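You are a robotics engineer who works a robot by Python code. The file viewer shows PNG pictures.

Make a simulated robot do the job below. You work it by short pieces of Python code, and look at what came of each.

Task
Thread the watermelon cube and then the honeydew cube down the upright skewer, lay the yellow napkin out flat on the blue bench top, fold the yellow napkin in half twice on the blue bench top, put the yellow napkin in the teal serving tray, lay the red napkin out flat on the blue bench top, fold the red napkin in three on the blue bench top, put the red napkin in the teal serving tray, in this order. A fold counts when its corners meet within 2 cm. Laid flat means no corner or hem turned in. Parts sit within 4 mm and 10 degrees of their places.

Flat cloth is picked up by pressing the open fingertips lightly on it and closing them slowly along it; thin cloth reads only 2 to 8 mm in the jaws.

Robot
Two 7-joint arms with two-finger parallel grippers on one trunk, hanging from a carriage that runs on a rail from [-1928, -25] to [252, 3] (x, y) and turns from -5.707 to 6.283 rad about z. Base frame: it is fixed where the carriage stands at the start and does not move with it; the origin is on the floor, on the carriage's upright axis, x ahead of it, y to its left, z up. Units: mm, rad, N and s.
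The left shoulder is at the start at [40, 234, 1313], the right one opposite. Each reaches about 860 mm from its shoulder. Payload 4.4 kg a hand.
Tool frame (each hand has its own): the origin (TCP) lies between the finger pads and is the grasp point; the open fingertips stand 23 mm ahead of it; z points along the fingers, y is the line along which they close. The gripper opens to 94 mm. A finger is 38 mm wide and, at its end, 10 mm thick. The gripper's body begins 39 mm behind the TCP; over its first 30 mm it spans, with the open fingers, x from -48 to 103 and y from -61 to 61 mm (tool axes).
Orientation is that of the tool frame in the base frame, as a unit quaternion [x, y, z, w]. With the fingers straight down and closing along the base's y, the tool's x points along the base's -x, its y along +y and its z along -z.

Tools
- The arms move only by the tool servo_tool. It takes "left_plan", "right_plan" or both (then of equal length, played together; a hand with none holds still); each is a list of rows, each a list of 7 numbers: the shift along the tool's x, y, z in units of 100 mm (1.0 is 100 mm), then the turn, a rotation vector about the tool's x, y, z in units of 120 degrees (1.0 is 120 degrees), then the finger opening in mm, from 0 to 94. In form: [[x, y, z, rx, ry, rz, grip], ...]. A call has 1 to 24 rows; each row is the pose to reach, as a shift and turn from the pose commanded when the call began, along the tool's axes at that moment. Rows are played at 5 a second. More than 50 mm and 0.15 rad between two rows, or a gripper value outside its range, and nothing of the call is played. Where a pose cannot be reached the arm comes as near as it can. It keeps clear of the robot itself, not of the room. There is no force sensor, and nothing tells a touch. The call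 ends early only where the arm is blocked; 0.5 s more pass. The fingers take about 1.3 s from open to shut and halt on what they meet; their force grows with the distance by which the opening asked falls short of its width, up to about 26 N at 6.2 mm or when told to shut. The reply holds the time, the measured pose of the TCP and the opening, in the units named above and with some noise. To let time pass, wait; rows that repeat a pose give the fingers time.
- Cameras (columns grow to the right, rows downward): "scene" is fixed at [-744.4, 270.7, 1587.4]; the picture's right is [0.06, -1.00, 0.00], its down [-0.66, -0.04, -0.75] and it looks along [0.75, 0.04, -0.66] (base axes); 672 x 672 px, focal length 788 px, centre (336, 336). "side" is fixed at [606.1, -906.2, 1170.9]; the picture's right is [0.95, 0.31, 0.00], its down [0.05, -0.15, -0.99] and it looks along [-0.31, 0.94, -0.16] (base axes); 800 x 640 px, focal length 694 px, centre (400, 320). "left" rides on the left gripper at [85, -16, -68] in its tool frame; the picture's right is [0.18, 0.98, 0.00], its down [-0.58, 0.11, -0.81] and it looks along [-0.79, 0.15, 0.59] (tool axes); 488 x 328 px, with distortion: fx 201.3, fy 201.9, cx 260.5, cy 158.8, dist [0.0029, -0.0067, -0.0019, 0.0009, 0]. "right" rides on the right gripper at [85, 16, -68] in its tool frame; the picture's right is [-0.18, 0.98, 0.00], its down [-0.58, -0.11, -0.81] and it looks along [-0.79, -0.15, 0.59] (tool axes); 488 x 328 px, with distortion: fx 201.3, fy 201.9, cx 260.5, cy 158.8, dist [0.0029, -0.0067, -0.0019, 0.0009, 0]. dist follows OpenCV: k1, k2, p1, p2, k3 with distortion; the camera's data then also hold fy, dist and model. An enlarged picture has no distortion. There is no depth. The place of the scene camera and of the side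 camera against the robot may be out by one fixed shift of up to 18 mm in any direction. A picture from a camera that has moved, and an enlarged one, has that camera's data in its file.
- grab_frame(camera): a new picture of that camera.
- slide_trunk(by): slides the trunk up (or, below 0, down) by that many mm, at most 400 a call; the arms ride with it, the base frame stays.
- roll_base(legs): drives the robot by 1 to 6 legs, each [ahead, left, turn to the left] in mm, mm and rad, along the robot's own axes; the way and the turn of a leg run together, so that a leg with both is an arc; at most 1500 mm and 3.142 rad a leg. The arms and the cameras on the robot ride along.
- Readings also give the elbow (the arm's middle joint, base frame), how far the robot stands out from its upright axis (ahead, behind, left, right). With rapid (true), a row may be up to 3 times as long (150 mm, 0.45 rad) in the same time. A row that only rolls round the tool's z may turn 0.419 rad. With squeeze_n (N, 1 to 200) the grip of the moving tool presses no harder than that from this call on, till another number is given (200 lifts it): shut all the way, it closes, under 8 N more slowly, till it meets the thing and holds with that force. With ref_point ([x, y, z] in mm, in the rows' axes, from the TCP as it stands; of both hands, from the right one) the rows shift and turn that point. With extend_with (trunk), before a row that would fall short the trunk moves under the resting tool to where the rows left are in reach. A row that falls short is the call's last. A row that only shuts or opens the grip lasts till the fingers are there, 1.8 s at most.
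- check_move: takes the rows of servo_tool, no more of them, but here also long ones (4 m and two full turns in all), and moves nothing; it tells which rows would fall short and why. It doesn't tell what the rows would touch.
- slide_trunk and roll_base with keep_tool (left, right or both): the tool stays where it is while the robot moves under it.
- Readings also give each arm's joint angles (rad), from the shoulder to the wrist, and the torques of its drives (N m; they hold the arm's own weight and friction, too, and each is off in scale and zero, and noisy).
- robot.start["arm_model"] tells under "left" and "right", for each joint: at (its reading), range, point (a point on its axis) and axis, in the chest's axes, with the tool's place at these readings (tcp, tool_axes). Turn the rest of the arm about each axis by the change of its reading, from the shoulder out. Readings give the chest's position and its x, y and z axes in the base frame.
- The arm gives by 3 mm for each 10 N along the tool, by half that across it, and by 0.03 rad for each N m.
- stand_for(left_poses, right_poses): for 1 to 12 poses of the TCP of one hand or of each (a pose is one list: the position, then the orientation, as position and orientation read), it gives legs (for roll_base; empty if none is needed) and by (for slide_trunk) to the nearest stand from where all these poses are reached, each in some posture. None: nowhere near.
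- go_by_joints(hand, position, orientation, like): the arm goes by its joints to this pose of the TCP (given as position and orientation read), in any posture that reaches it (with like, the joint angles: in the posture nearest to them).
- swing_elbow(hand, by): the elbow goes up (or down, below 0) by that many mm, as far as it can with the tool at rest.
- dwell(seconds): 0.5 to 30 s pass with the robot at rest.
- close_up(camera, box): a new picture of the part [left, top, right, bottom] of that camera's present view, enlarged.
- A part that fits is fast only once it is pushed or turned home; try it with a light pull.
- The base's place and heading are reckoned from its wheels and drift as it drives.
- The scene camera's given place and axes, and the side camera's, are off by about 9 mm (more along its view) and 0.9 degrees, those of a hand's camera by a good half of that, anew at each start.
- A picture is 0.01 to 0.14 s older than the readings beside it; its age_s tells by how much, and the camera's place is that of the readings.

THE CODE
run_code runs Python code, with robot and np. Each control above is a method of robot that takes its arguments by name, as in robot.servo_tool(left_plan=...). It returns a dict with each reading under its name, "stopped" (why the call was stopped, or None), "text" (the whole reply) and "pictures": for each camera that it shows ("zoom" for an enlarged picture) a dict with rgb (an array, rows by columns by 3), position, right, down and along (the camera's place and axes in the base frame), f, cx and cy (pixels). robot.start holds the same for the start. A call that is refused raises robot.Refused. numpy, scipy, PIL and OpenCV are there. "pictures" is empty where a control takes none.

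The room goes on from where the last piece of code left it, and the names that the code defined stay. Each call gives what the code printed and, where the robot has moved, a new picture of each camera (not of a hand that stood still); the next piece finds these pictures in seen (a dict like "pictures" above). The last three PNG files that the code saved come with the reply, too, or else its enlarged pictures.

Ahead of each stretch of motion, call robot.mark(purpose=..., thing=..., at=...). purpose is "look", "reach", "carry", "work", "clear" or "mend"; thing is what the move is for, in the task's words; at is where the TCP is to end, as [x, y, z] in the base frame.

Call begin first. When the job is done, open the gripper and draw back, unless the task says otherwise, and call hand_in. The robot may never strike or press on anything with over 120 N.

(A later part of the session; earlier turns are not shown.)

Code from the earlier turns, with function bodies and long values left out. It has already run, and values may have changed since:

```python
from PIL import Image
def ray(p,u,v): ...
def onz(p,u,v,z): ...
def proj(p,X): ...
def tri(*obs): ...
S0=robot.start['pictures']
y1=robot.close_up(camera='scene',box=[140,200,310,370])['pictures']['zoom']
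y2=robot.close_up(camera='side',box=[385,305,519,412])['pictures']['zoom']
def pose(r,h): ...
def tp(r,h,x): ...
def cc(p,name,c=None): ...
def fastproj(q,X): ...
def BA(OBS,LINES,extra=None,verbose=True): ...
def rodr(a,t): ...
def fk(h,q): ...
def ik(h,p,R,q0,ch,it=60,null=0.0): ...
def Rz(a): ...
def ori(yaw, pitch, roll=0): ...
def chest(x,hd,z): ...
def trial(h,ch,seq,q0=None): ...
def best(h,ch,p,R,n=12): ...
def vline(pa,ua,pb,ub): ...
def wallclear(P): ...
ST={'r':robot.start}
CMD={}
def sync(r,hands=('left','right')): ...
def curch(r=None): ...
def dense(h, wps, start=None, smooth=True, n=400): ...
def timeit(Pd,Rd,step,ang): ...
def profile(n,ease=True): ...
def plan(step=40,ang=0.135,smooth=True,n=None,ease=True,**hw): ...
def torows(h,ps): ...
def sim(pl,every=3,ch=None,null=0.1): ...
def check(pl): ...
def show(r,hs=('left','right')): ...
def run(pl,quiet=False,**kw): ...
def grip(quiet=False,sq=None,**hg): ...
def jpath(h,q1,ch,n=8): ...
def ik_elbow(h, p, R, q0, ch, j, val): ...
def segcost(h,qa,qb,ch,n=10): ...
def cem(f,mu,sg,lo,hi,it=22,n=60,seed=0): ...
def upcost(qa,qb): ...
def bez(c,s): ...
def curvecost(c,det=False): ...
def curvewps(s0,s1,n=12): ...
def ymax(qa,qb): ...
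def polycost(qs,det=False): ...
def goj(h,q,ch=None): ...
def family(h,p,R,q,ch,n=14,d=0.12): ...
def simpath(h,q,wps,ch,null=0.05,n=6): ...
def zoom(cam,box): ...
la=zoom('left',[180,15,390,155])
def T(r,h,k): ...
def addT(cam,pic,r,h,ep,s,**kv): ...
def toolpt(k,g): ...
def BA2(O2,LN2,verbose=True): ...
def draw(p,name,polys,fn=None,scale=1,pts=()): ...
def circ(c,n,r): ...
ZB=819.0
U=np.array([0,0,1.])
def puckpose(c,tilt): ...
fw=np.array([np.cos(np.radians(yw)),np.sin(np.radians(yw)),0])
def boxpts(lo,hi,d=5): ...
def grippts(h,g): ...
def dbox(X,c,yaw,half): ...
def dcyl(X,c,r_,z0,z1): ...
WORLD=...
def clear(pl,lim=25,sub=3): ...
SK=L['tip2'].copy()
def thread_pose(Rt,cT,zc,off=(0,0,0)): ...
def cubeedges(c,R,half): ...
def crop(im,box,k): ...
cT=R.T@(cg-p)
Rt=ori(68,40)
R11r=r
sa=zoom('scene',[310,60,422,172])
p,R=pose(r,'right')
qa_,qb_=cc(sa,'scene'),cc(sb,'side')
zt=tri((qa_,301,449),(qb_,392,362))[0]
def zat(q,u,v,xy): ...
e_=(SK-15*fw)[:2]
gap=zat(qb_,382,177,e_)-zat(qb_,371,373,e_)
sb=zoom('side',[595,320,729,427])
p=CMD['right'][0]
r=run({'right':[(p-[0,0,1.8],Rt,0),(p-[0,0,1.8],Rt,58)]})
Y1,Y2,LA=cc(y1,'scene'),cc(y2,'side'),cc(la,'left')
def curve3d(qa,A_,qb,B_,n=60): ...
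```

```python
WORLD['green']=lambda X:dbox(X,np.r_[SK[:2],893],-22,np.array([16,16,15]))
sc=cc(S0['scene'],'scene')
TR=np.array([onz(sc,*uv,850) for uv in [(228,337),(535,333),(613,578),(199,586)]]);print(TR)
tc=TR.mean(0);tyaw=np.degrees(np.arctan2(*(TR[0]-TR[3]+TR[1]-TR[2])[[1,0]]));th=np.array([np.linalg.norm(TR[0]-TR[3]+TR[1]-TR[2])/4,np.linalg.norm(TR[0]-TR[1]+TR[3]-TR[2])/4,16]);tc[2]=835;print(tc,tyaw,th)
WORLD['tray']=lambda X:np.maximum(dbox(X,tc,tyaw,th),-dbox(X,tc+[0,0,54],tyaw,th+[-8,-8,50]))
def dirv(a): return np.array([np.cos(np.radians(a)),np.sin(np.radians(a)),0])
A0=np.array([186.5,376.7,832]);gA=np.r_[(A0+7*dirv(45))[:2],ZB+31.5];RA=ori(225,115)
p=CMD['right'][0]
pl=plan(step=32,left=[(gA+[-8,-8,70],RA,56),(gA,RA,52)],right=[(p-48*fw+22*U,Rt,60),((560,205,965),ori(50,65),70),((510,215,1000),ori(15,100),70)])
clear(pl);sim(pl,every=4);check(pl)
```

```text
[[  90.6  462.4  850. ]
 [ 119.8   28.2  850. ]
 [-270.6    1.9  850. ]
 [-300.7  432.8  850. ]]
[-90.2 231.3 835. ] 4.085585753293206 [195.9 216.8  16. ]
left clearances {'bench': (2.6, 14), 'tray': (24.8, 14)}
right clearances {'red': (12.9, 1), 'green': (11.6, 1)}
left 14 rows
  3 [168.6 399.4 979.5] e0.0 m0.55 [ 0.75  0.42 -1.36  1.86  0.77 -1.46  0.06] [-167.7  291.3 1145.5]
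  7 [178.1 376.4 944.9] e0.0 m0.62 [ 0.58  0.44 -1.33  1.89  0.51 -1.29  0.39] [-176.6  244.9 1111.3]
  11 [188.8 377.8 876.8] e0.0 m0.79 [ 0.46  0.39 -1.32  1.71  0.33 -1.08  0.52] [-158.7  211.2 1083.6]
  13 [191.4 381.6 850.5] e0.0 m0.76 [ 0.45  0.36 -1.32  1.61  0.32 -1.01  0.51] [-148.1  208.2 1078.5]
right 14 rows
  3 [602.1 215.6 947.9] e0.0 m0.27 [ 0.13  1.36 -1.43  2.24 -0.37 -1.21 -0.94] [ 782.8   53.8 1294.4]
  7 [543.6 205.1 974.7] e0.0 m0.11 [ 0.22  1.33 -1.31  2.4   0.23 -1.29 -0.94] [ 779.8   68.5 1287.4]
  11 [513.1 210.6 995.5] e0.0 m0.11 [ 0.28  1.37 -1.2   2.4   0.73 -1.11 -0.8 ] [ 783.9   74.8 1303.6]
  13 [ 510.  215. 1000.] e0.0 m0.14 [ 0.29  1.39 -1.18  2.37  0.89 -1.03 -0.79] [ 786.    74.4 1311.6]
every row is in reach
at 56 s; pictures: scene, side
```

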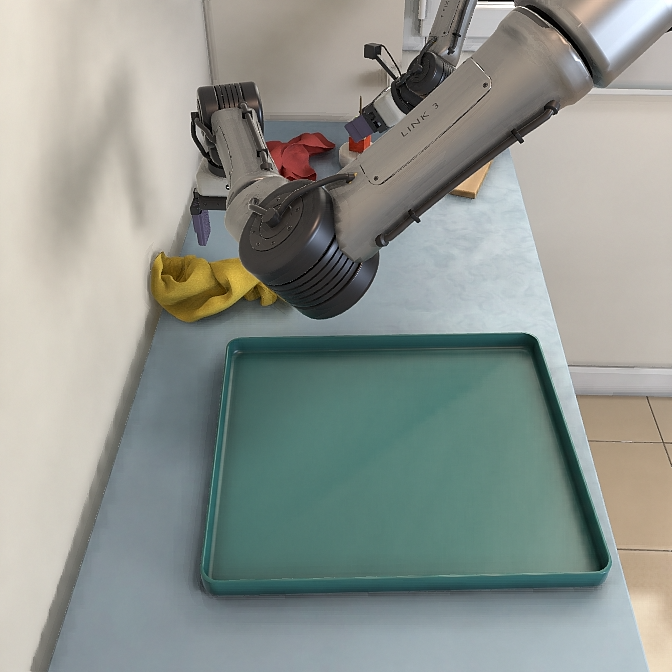

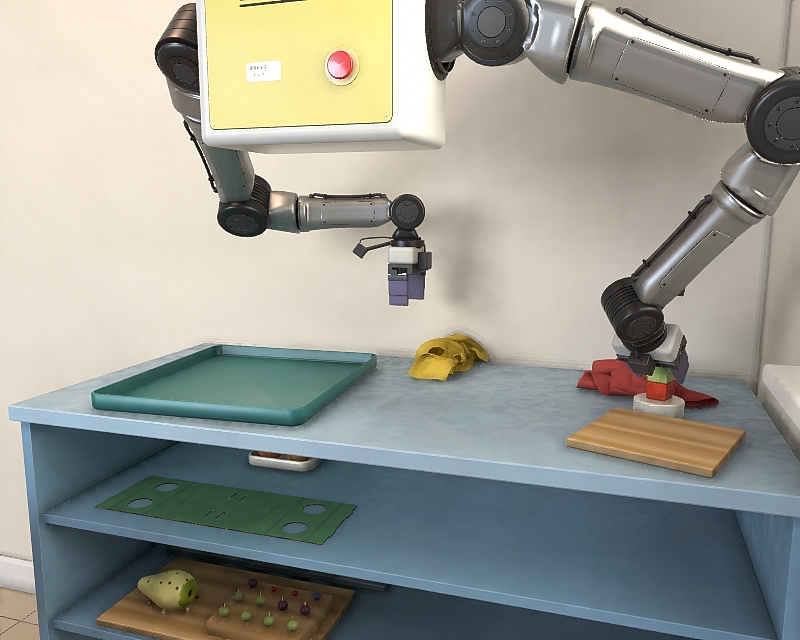

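```python
robot.mark(purpose='reach',thing='yellow napkin',at=list(gA))
r=run(pl)
zoom('left',[170,30,380,190]);zoom('side',[370,310,504,417]);zoom('side',[595,320,729,427]);
```

```text
left [192.4 383.2 851.7] dev [1.  1.6 1.2] 0.004 grip 52.1 q [ 0.38  0.34 -1.22  1.61  0.3  -1.03  0.42] elb [-140.1, 191.6, 1070.2]
right [508.9 215.3 999.6] dev [-1.1  0.3 -0.4] 0.006 grip 69.2 q [ 0.38  1.39 -1.27  2.38  0.89 -1.02 -0.78] elb [784.6, 81.0, 1315.2]
t 59.7 chest [188.0, 1.3, 1400.6] stopped None
at 60 s; pictures: scene, right, left, side, 133_zoom.png, 134_zoom.png, 135_zoom.png
```

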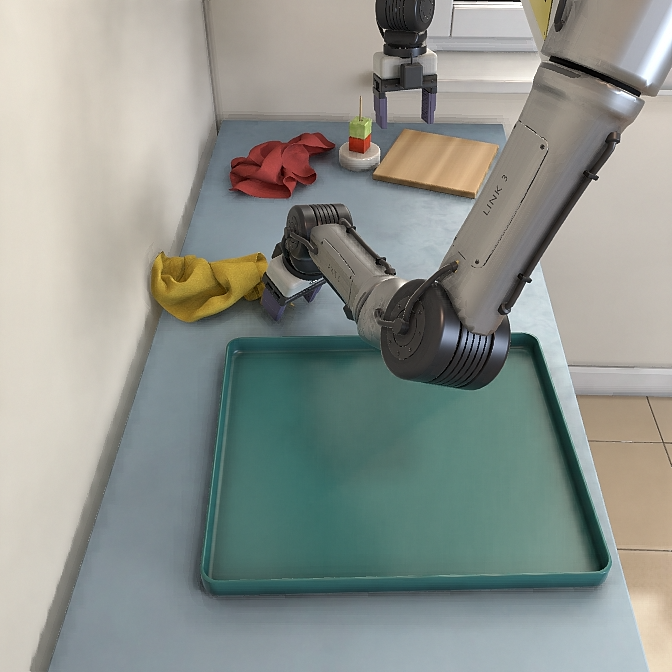

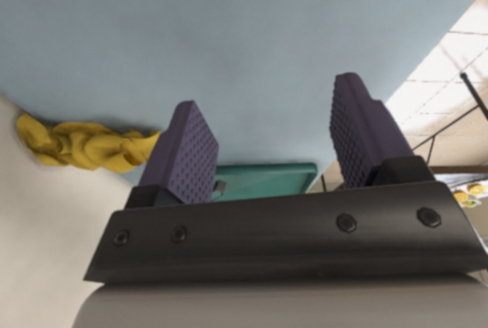

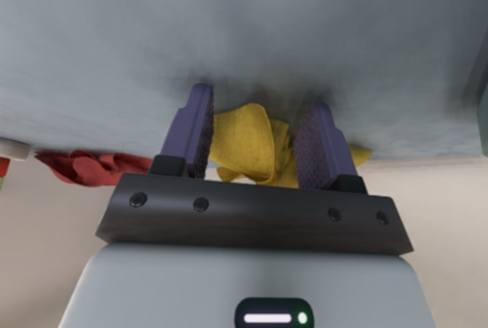

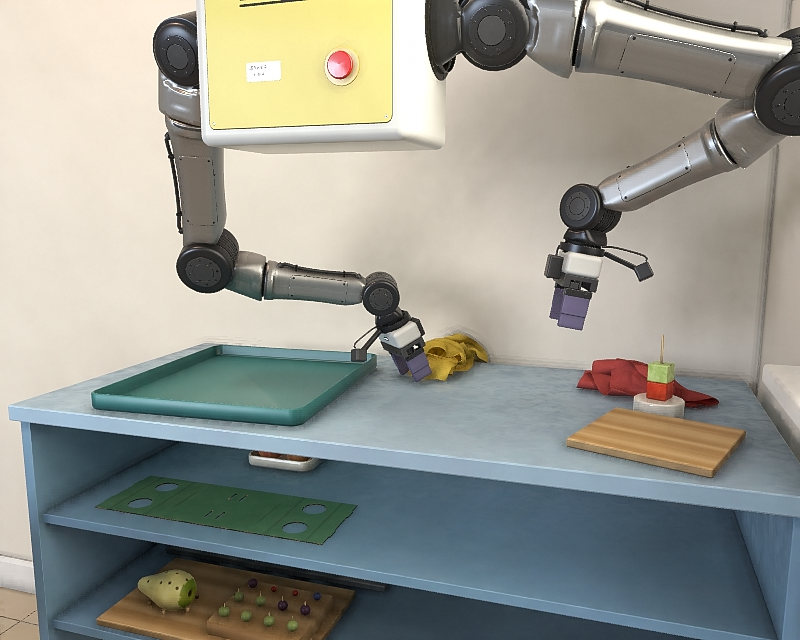

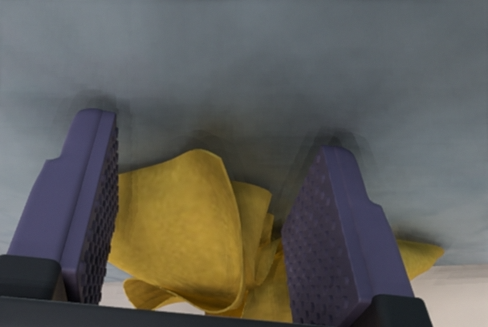

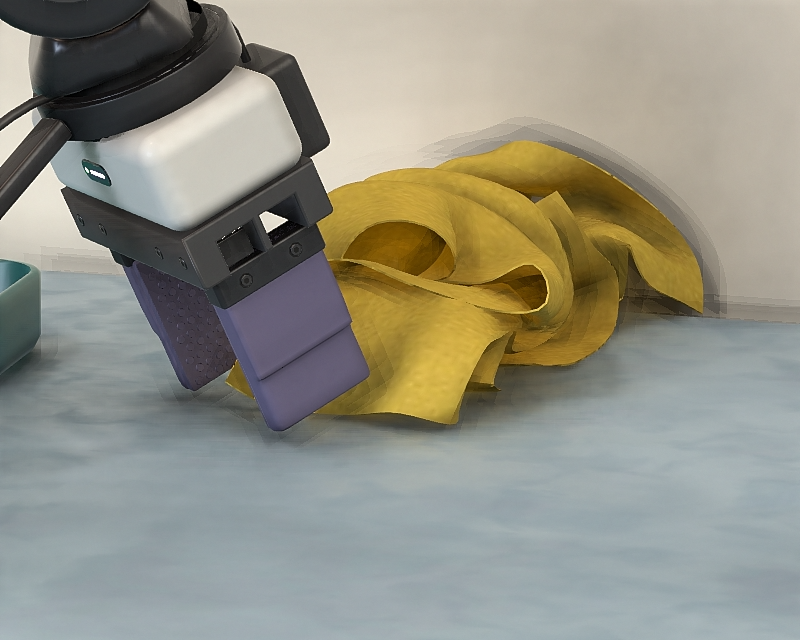

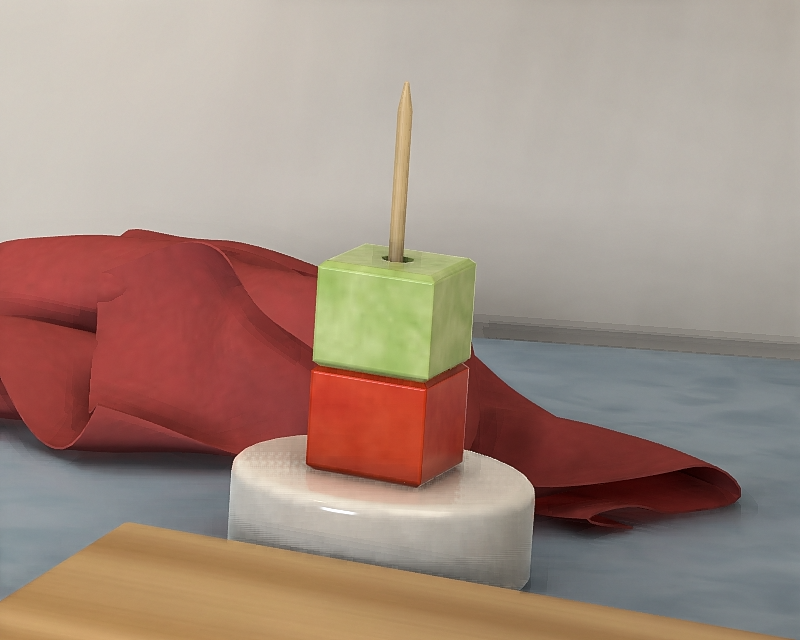

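```python
robot.mark(purpose='work',thing='yellow napkin',at=[290,350,1250])
r=grip(left=0,sq=200)
pl=plan(step=38,left=[(gA+[5,0,90],RA,0),((270,355,1150),ori(200,105),0),((290,350,1250),ori(190,105),0)])
sim(pl,every=4);check(pl)
if r['left_grip_width']>0.5:
    r=run(pl);r=robot.dwell(seconds=1.0);ST['r']=r
```

```text
left [192.2 383.3 852.1] dev [0.8 1.7 1.6] 0.006 grip 2.0 q [ 0.38  0.34 -1.22  1.61  0.3  -1.04  0.42] elb [-140.1, 191.6, 1070.2]
t 61.0 chest [188.0, 1.3, 1400.6] stopped None
left 13 rows
  3 [202.8 380.1 975.7] e0.0 m0.58 [ 0.5   0.37 -1.2   1.94  0.44 -1.38  0.43] [-151.8  228.2 1090.8]
  7 [ 255.4  359.9 1105.8] e0.0 m0.30 [ 0.8   0.21 -1.24  2.06  0.78 -1.71  0.42] [ -93.8  318.3 1148.6]
  11 [ 287.7  350.4 1236. ] e0.0 m0.27 [ 1.2   0.11 -1.26  2.05  1.22 -1.74  0.45] [ -52.6  396.8 1272.3]
  12 [ 290.  350. 1250.] e0.0 m0.31 [ 1.26  0.11 -1.28  2.05  1.28 -1.7   0.45] [ -52.8  404.5 1296. ]
every row is in reach
left [ 289.   350.3 1251.5] dev [-1.   0.3  1.5] 0.005 grip 2.0 q [ 1.25  0.11 -1.26  2.05  1.28 -1.71  0.45] elb [-50.8, 406.0, 1293.4]
t 64.1 chest [189.4, 2.1, 1402.8] stopped None
at 65 s; pictures: scene, left, side
```

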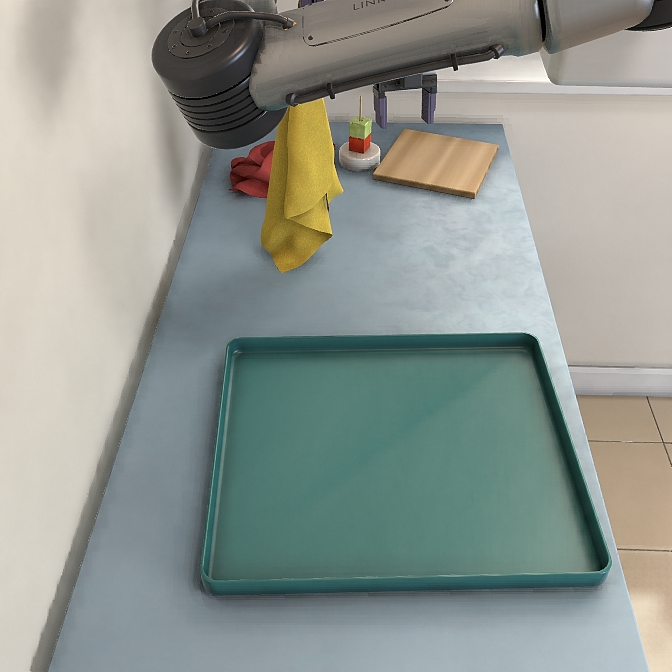

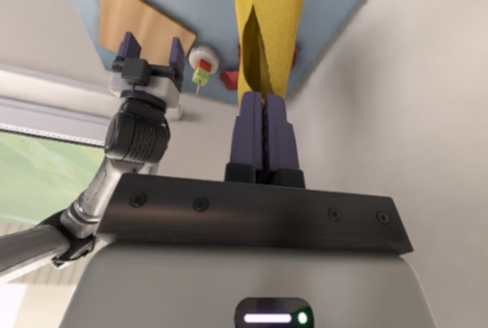

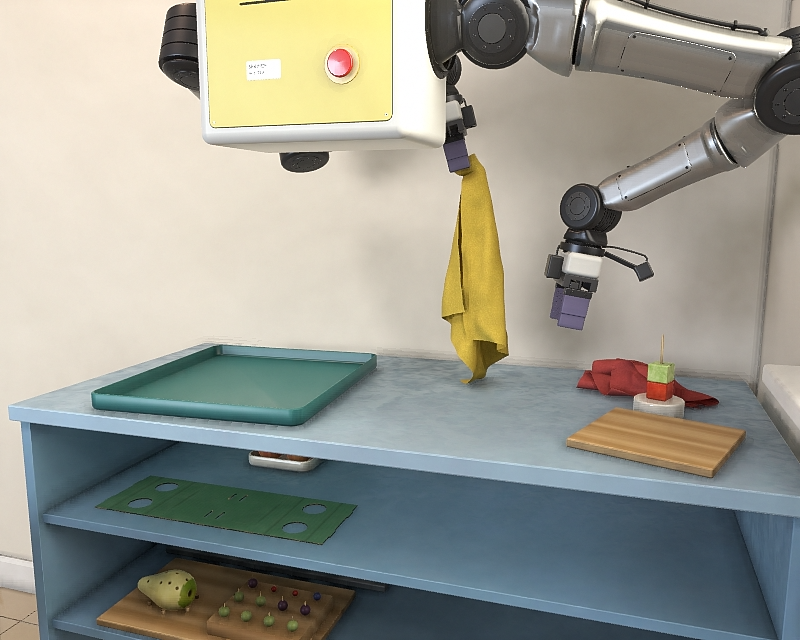

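```python
sa=zoom('scene',[215,100,395,280]);sb=zoom('side',[400,270,560,398]);sb2=zoom('side',[390,135,570,279])
```

```text
at 69 s; pictures: 142_zoom.png, 143_zoom.png, 144_zoom.png
```

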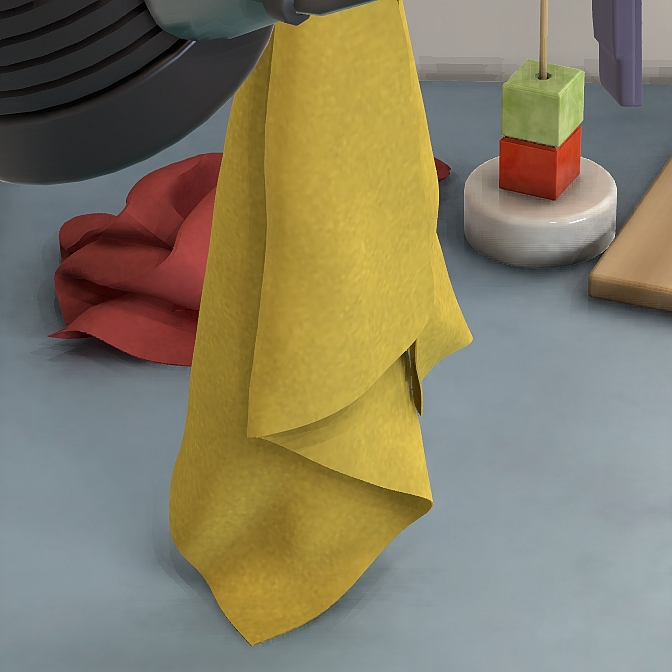

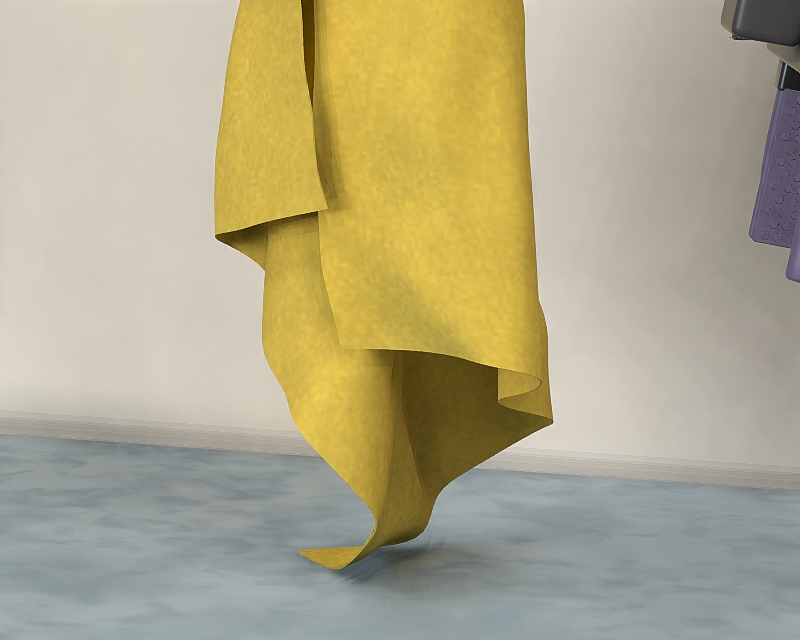

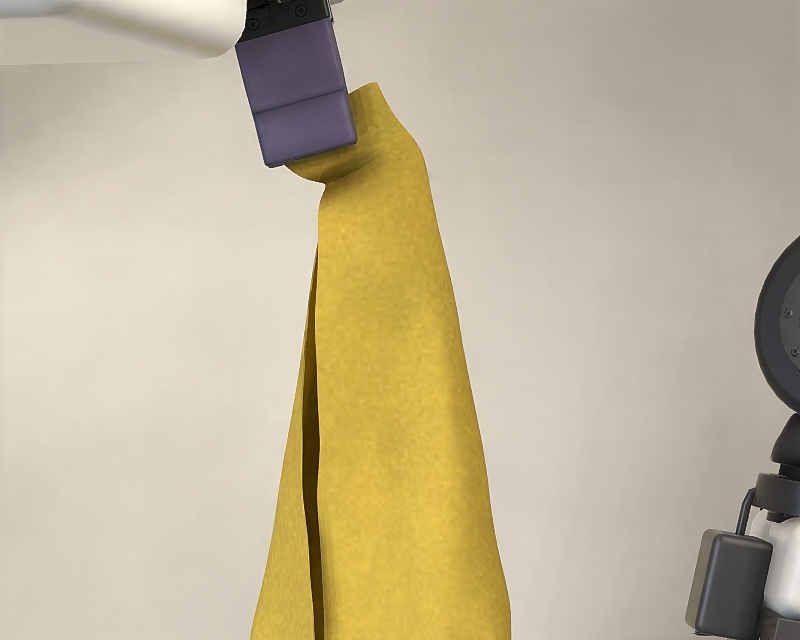

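```python
g=robot.grab_frame(camera='right');rf=g['pictures']['right']
rb=zoom('right',[40,60,240,210]);lb=zoom('left',[200,0,340,130])
```

```text
at 69 s; pictures: 146_zoom.png, 147_zoom.png
```

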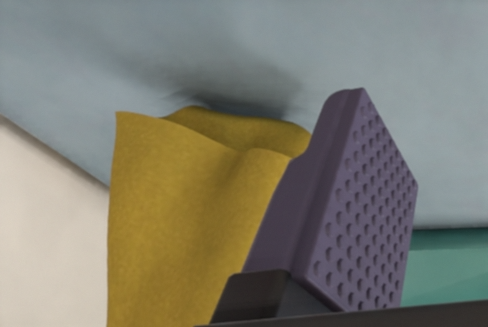

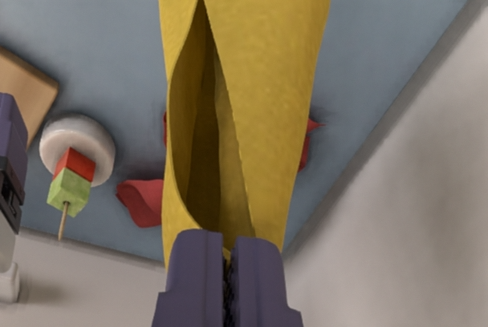

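```python
QA,QB,QB2=cc(sa,'scene'),cc(sb,'side'),cc(sb2,'side')
def epi(qs,u,v,ys):
    o,d=ray(qs,u,v);return [o+d*(y-o[1])/d[1] for y in ys]
for n,a_,b_ in [('Q',(421,415),(340,348)),('fold',(248,436),(216,236)),('bottom',(252,645),(298,550)),('loop',(472,341),(541,383)),('k',(433,503),(262,340))]:
    print(n,*tri((QA,*a_),(QB,*b_)))
polys=[epi(QB,u,v,[280,420]) for u,v in [(328,208),(340,348),(318,212),(430,352),(541,383),(552,422),(498,400),(270,222)]]
draw(sa,'scene',polys,'a.png',1.5)
print(pose(ST['r'],'left'), epi(QB2,376,82,[352]),epi(QB2,324,185,[352]))
```

```text
Q [318.5 333.5 918. ] [0.2 0.2]
fold [252.6 398.3 947.4] [0.5 0.5]
bottom [285.9 406.1 820.2] [0.1 0.1]
loop [395.8 316.1 911. ] [2.4 2.4]
k [283.  329.5 910.5] [10.8 10.8]
(array([ 288.9,  350.5, 1251.3]), array([[-1. , -0.2,  0.3],
       [-0.2,  1. ,  0. ],
       [-0.3, -0. , -1. ]])) [array([ 319.7,  352. , 1258.5])] [array([ 298.7,  352. , 1217.5])]
at 69 s; pictures: a.png
```

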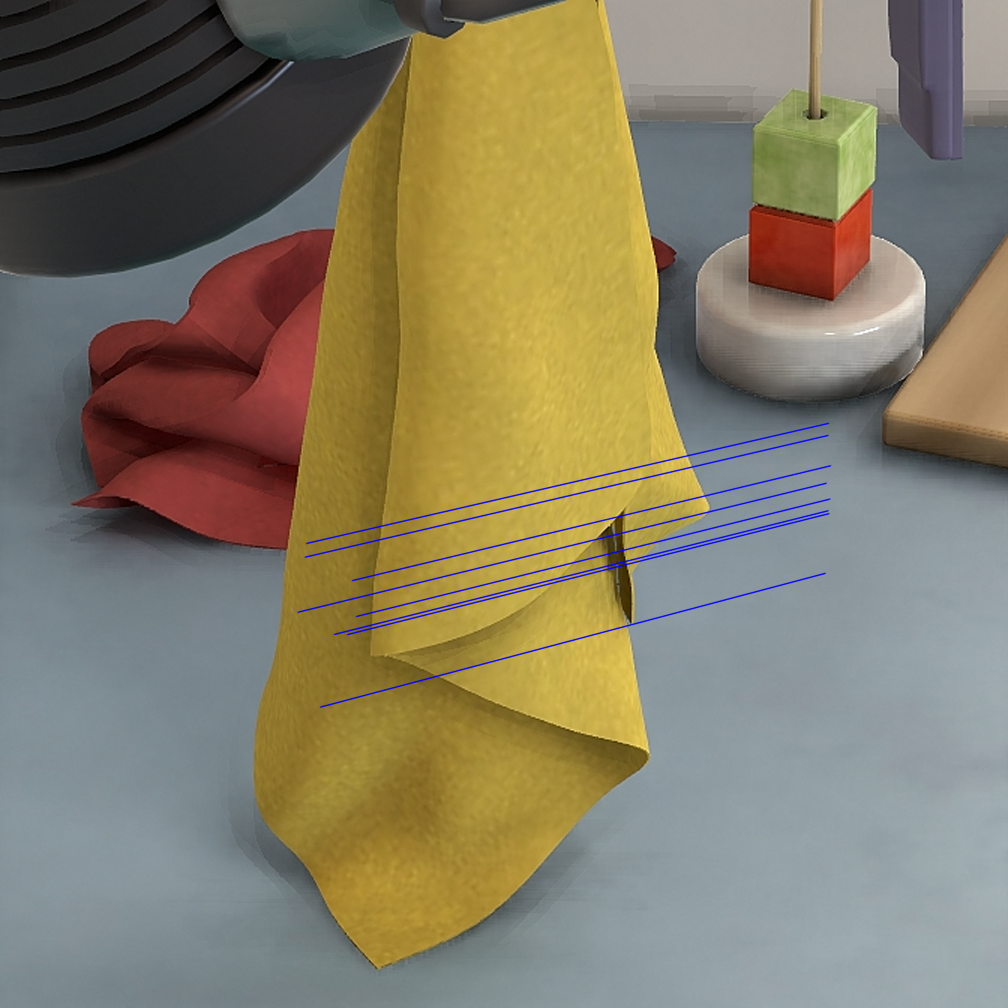

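```python
def epx(qs,u,v,xs):
    o,d=ray(qs,u,v);return [o+d*(x-o[0])/d[0] for x in xs]
polys=[epx(QA,u,v,[230,420]) for u,v in [(433,503),(340,475),(258,438),(340,410),(410,345),(170,520),(350,590)]]
draw(sb,'side',polys,'a.png',1.3)
s2=zoom('scene',[300,160,360,220]);s3=zoom('side',[435,295,515,359])
Image.fromarray(s2['rgb']).save('b.png');Image.fromarray(s3['rgb']).save('c.png')
```

```text
at 69 s; pictures: a.png, b.png, c.png
```

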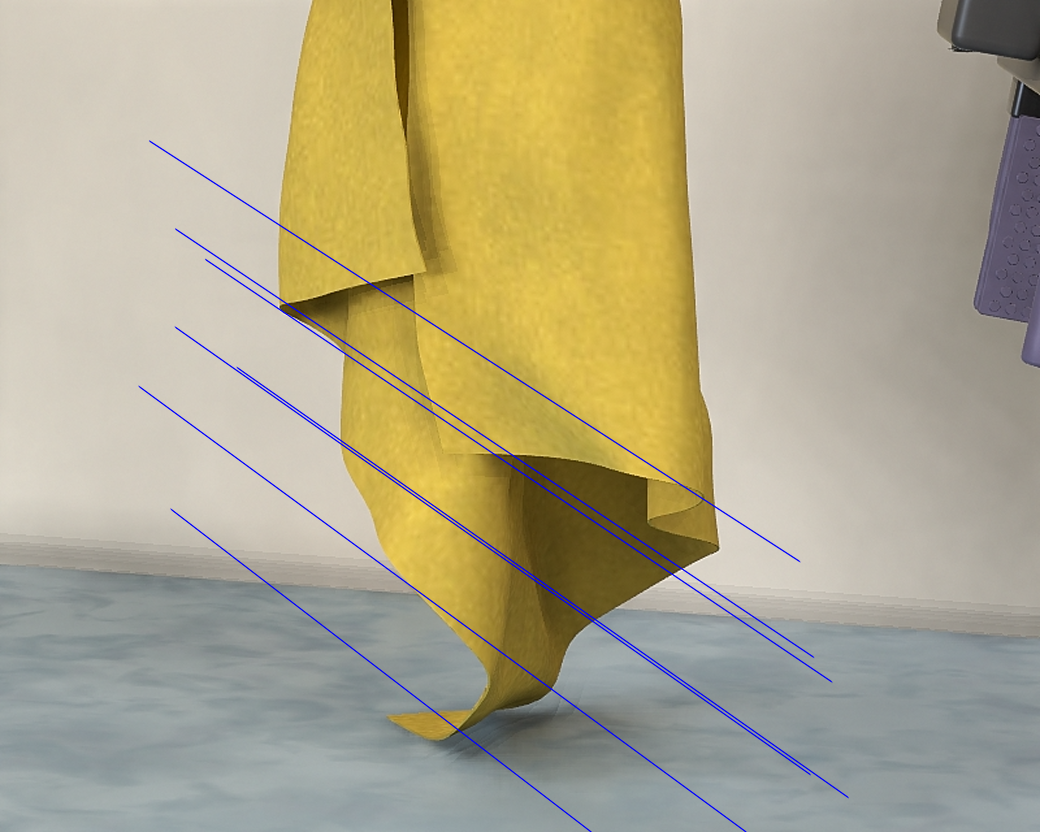

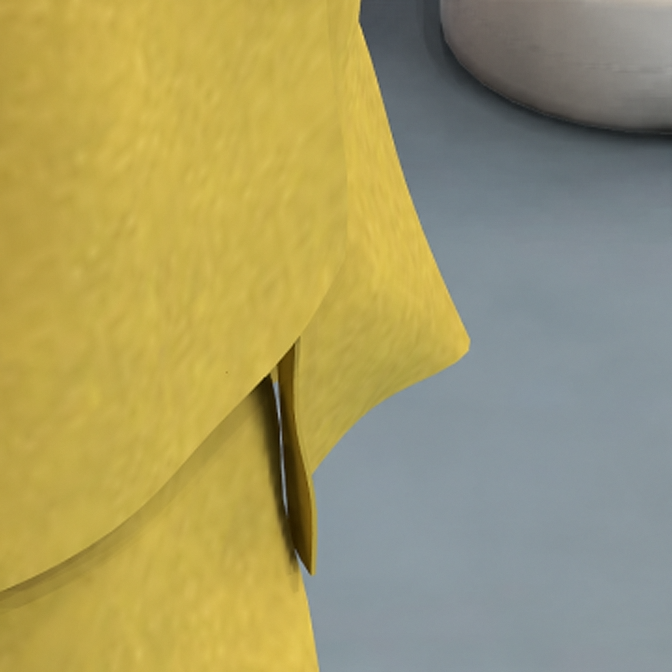

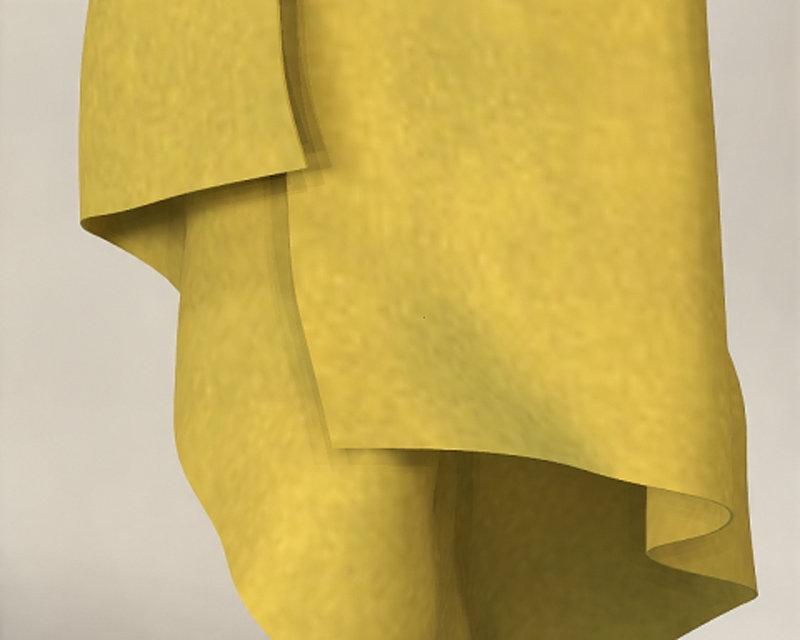

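```python
pLh=np.array([290,350,1390.]);Rq=ori(-15,222)
pl=plan(step=35,ang=0.14,left=[(pLh,None,0)],right=[((490,260,1000),ori(0,150),50),((400,308,1010),Rq,44)])
clear(pl);sim(pl,every=3);check(pl)
```

```text
left clearances {}
right clearances {'skewer': (1.5, 12), 'green': (10.8, 13)}
left 17 rows
  2 [ 290.   350.  1272.7] e0.0 m0.40 [ 1.4   0.13 -1.33  2.05  1.39 -1.61  0.49] [ -58.8  415.5 1344.7]
  5 [ 290.   350.  1299.3] e0.0 m0.47 [ 1.52  0.14 -1.37  2.04  1.49 -1.54  0.5 ] [ -62.5  419.6 1390.8]
  8 [ 290.  350. 1326.] e0.0 m0.49 [ 1.63  0.15 -1.39  2.03  1.58 -1.49  0.5 ] [ -65.1  418.7 1430.1]
  11 [ 290.   350.  1352.7] e0.0 m0.51 [ 1.72  0.15 -1.39  2.    1.67 -1.46  0.49] [ -67.1  414.6 1463.9]
  14 [ 290.   350.  1379.3] e0.0 m0.54 [ 1.8   0.16 -1.39  1.98  1.75 -1.44  0.47] [ -68.8  408.4 1493.2]
  16 [ 290.  350. 1390.] e0.0 m0.55 [ 1.84  0.16 -1.4   1.97  1.78 -1.43  0.46] [ -69.9  404.7 1506.6]
right 17 rows
  2 [ 505.7  233.8 1000. ] e0.0 m0.29 [ 0.37  1.43 -1.25  2.23  1.37 -0.68 -1.13] [ 791.3   74.3 1330.8]
  5 [ 494.4  253.9 1000. ] e0.0 m0.48 [ 0.28  1.39 -1.19  2.03  2.22 -0.6  -1.84] [ 787.5   74.1 1313.6]
  8 [ 478.1  271.8 1000.6] e0.0 m0.13 [ 0.04  1.24 -0.94  1.84  2.74 -0.83 -2.29] [ 770.8   61.  1259.6]
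  11 [ 451.4  288.1 1003.5] e0.0 m0.03 [-0.15  0.96 -0.63  1.67  2.83 -1.14 -2.35] [ 720.4   27.8 1172. ]
  14 [ 416.   302.7 1008. ] e0.0 m0.05 [-0.2   0.59 -0.39  1.53  2.82 -1.42 -2.27] [ 623.6    1.5 1086.6]
  16 [ 400.  308. 1010.] e0.0 m0.08 [-0.21  0.42 -0.28  1.47  2.78 -1.52 -2.19] [ 567.5   -5.5 1058.4]
every row is in reach
at 69 s; pictures: scene, side
```

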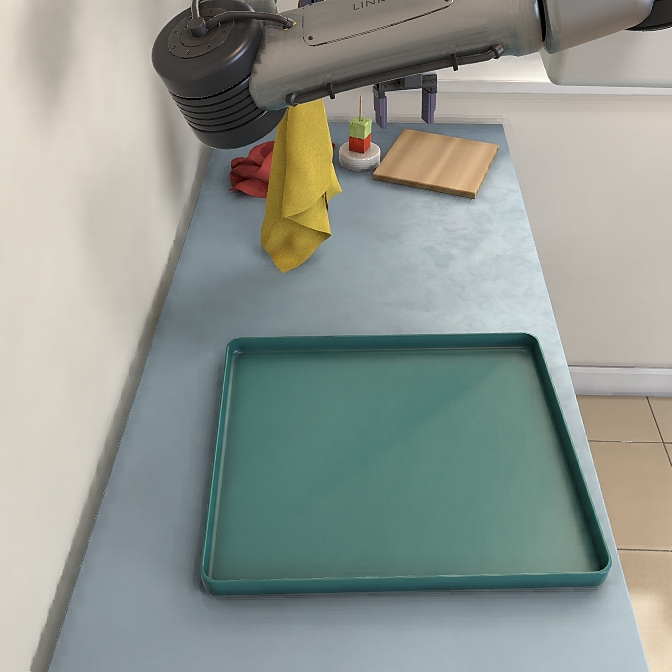

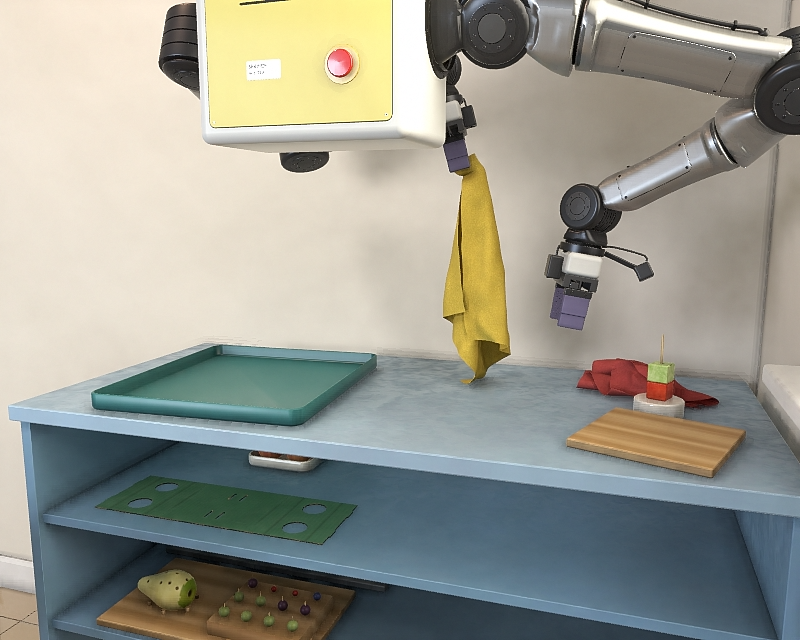

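```python
pL0,RL0=CMD['left']
pLh=np.array([235,320,1390.]);RLh=Rz(30)@RL0
mp=lambda X:Rz(30)@(np.array(X,float)-pL0)+pLh
print('Q',mp([318.5,333.5,918]),'loop',mp([396,316,911]))
Rq=ori(15,222);preq=mp([385,318,865]);print(preq)
pl=plan(step=35,ang=0.14,left=[(pLh,RLh,0)],right=[((440,250,1000),ori(15,145),50),(preq,Rq,44)])
clear(pl,lim=80);sim(pl,every=3);check(pl)
```

```text
Q [ 267.9  320.  1058. ] loop [ 343.8  343.6 1051. ]
[ 333.3  339.8 1005. ]
left clearances {}
right clearances {'skewer': (54.1, 10), 'green': (66.5, 12), 'bench': (21.0, 17)}
left 17 rows
  2 [ 281.1  345.1 1272.7] e0.0 m0.38 [ 1.4   0.14 -1.33  2.09  1.37 -1.62  0.59] [ -64.8  415.2 1344.5]
  5 [ 270.6  339.4 1299.3] e0.0 m0.39 [ 1.53  0.17 -1.37  2.13  1.46 -1.56  0.74] [ -75.7  418.9 1393.9]
  8 [ 260.1  333.7 1326. ] e0.0 m0.36 [ 1.65  0.2  -1.39  2.16  1.55 -1.52  0.86] [ -85.5  416.3 1439.2]
  11 [ 249.7  328.  1352.7] e0.0 m0.34 [ 1.77  0.23 -1.4   2.18  1.63 -1.49  0.97] [ -95.   408.7 1480.4]
  14 [ 239.2  322.3 1379.3] e0.0 m0.33 [ 1.87  0.25 -1.41  2.19  1.72 -1.46  1.07] [-104.6  397.3 1517.5]
  16 [ 235.  320. 1390.] e0.0 m0.32 [ 1.92  0.26 -1.42  2.19  1.76 -1.45  1.1 ] [-109.1  390.5 1534.3]
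right 17 rows
  2 [ 478.5  228.8 1000. ] e0.0 m0.26 [ 0.39  1.36 -1.25  2.25  1.33 -0.79 -1.12] [ 784.7   86.  1307.7]
  5 [ 443.   248.2 1000. ] e0.0 m0.45 [ 0.36  1.26 -1.2   2.06  1.98 -0.77 -1.66] [ 772.3   96.7 1273.5]
  8 [ 409.2  270.9 1000.5] e0.0 m0.46 [ 0.24  1.08 -1.05  1.84  2.4  -1.   -2.  ] [ 741.7  100.5 1211.4]
  11 [ 376.5  297.2 1001.9] e0.0 m0.26 [ 0.16  0.83 -0.88  1.61  2.6  -1.31 -2.1 ] [ 684.   100.1 1138.2]
  14 [ 345.3  326.9 1004. ] e0.0 m0.14 [ 0.13  0.54 -0.73  1.35  2.72 -1.62 -2.06] [ 599.3  104.9 1076.8]
  16 [ 333.3  339.8 1005. ] e0.0 m0.12 [ 0.12  0.41 -0.63  1.25  2.75 -1.74 -2.  ] [ 555.6  106.6 1057.2]
every row is in reach
at 69 s; pictures: scene, side
```

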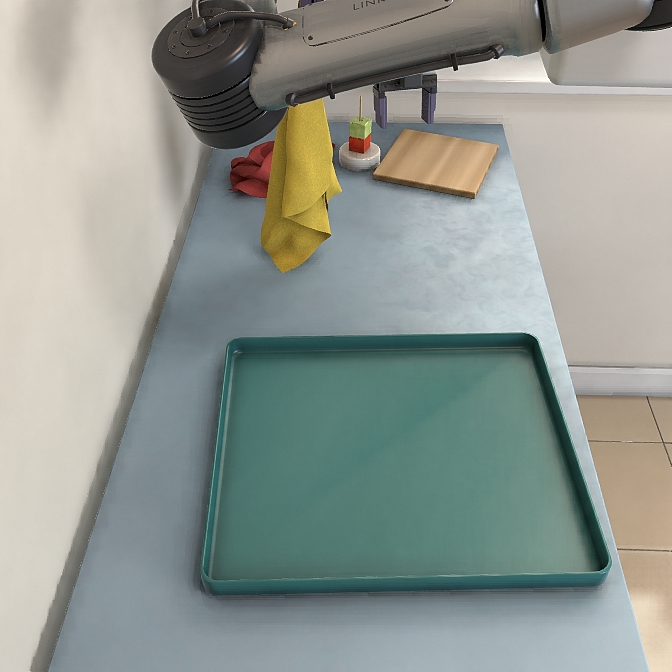

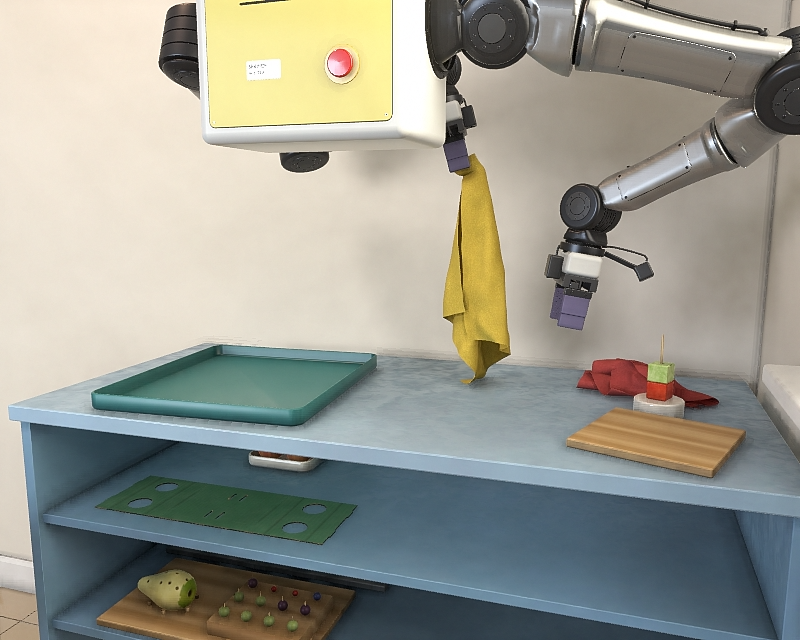

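```python
pLh=np.array([235,320,1410.]);preq=np.array([358,335,1018.])
robot.mark(purpose='reach',thing='yellow napkin',at=list(preq))
pl=plan(step=35,ang=0.14,left=[(pLh,RLh,0)],right=[((450,245,1005),ori(15,145),50),(preq,Rq,44)])
r=run(pl);r=robot.dwell(seconds=1.5);ST['r']=r
sa=zoom('scene',[250,70,430,250]);sb=zoom('side',[400,210,560,338]);rb=zoom('right',[130,0,400,190])
```

```text
left [ 234.8  319.7 1410.6] dev [-0.2 -0.3  0.6] 0.003 grip 2.0 q [ 1.77  0.21 -1.21  2.15  1.72 -1.68  1.12] elb [-90.7, 407.6, 1488.1]
right [ 358.8  334.5 1019. ] dev [ 0.8 -0.5  1. ] 0.002 grip 45.1 q [ 0.11  0.49 -0.64  1.32  2.81 -1.72 -1.99] elb [583.7, 98.2, 1065.6]
t 72.4 chest [188.5, 2.3, 1401.3] stopped None
at 74 s; pictures: scene, right, left, side, 156_zoom.png, 157_zoom.png, 158_zoom.png
```

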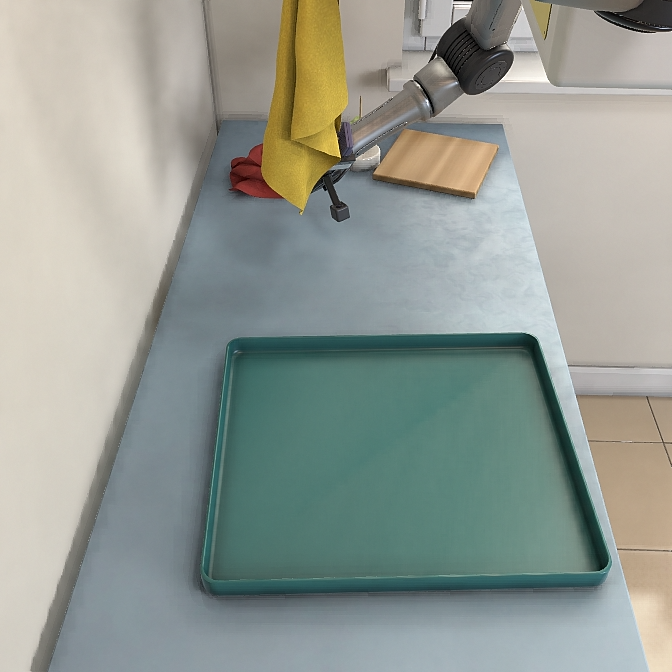

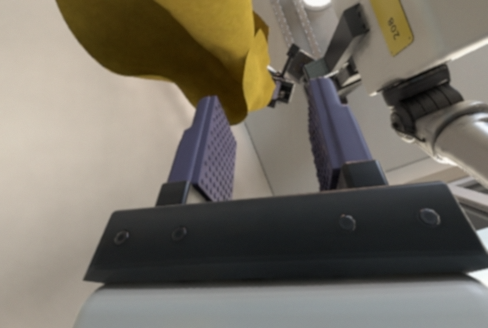

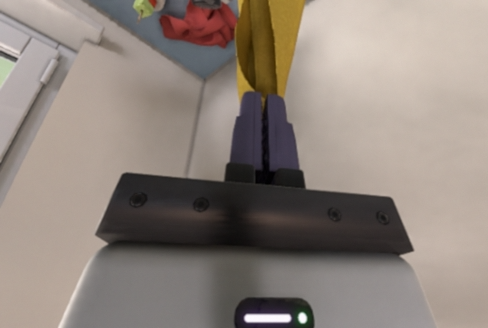

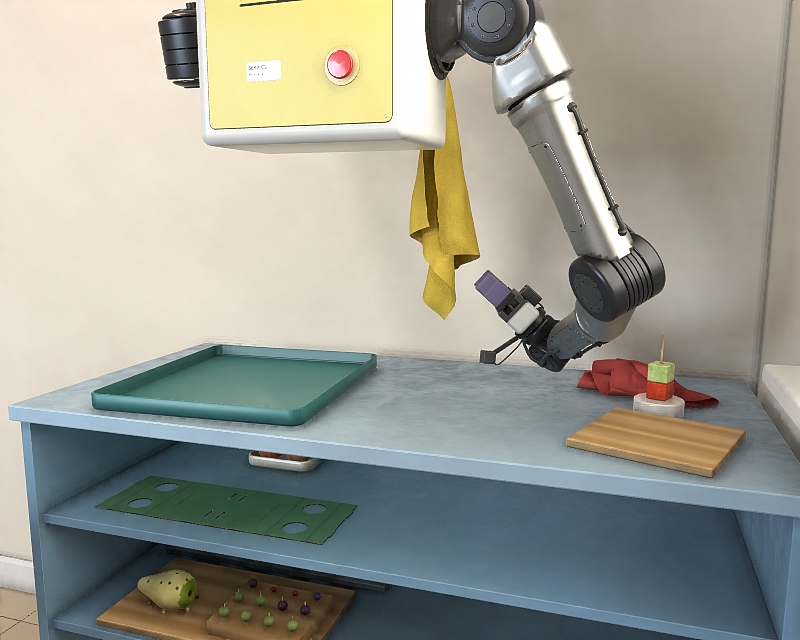

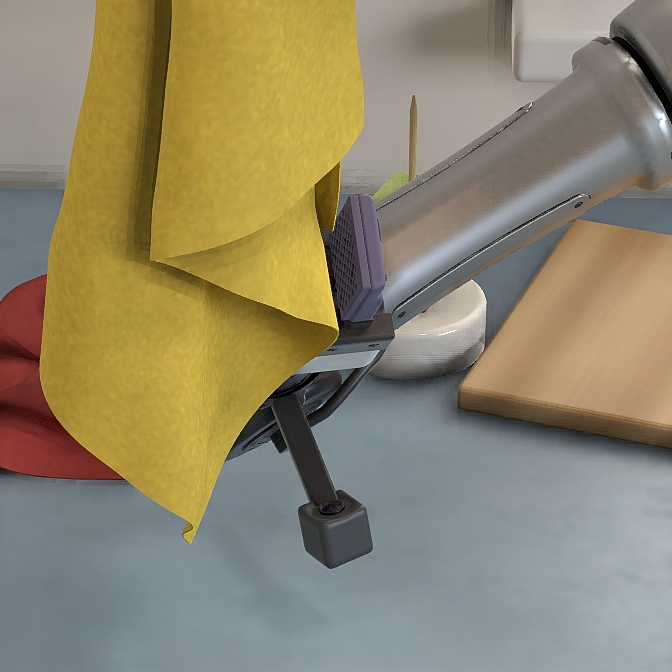

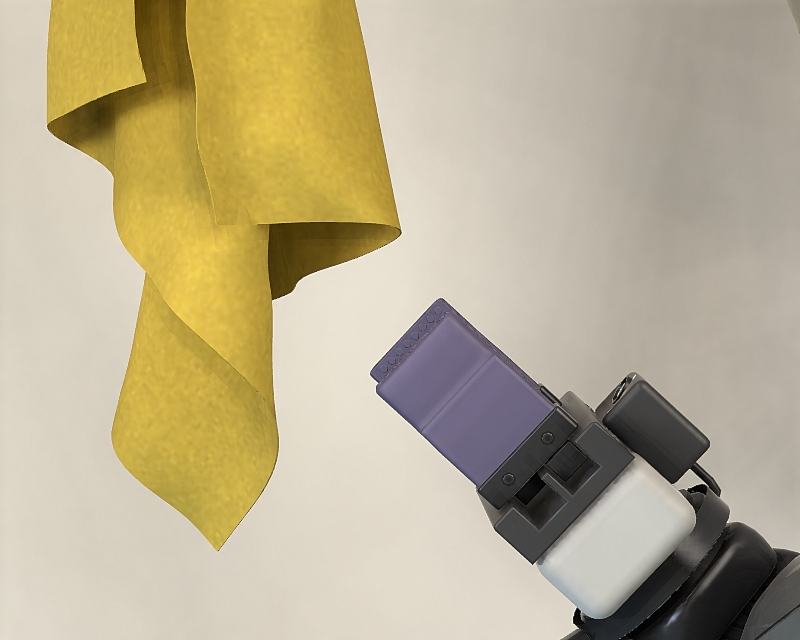

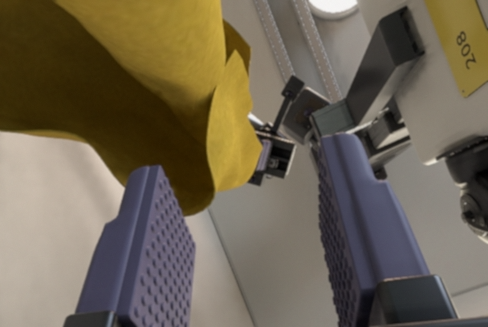

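```python
sb=zoom('side',[400,210,560,338]);rb=zoom('right',[190,0,310,130]);sa=zoom('scene',[280,80,392,192])
QA,QB,QR=cc(sa,'scene'),cc(sb,'side'),cc(rb,'right')
polys=[epi(QB,u,v,[280,400]) for u,v in [(216,223),(245,224),(270,224),(330,222),(380,225),(402,232)]]
draw(rb,'right',polys,'a.png',2);draw(sa,'scene',polys,'b.png');Image.fromarray(sb['rgb']).save('c.png')
```

```text
at 74 s; pictures: a.png, b.png, c.png
```

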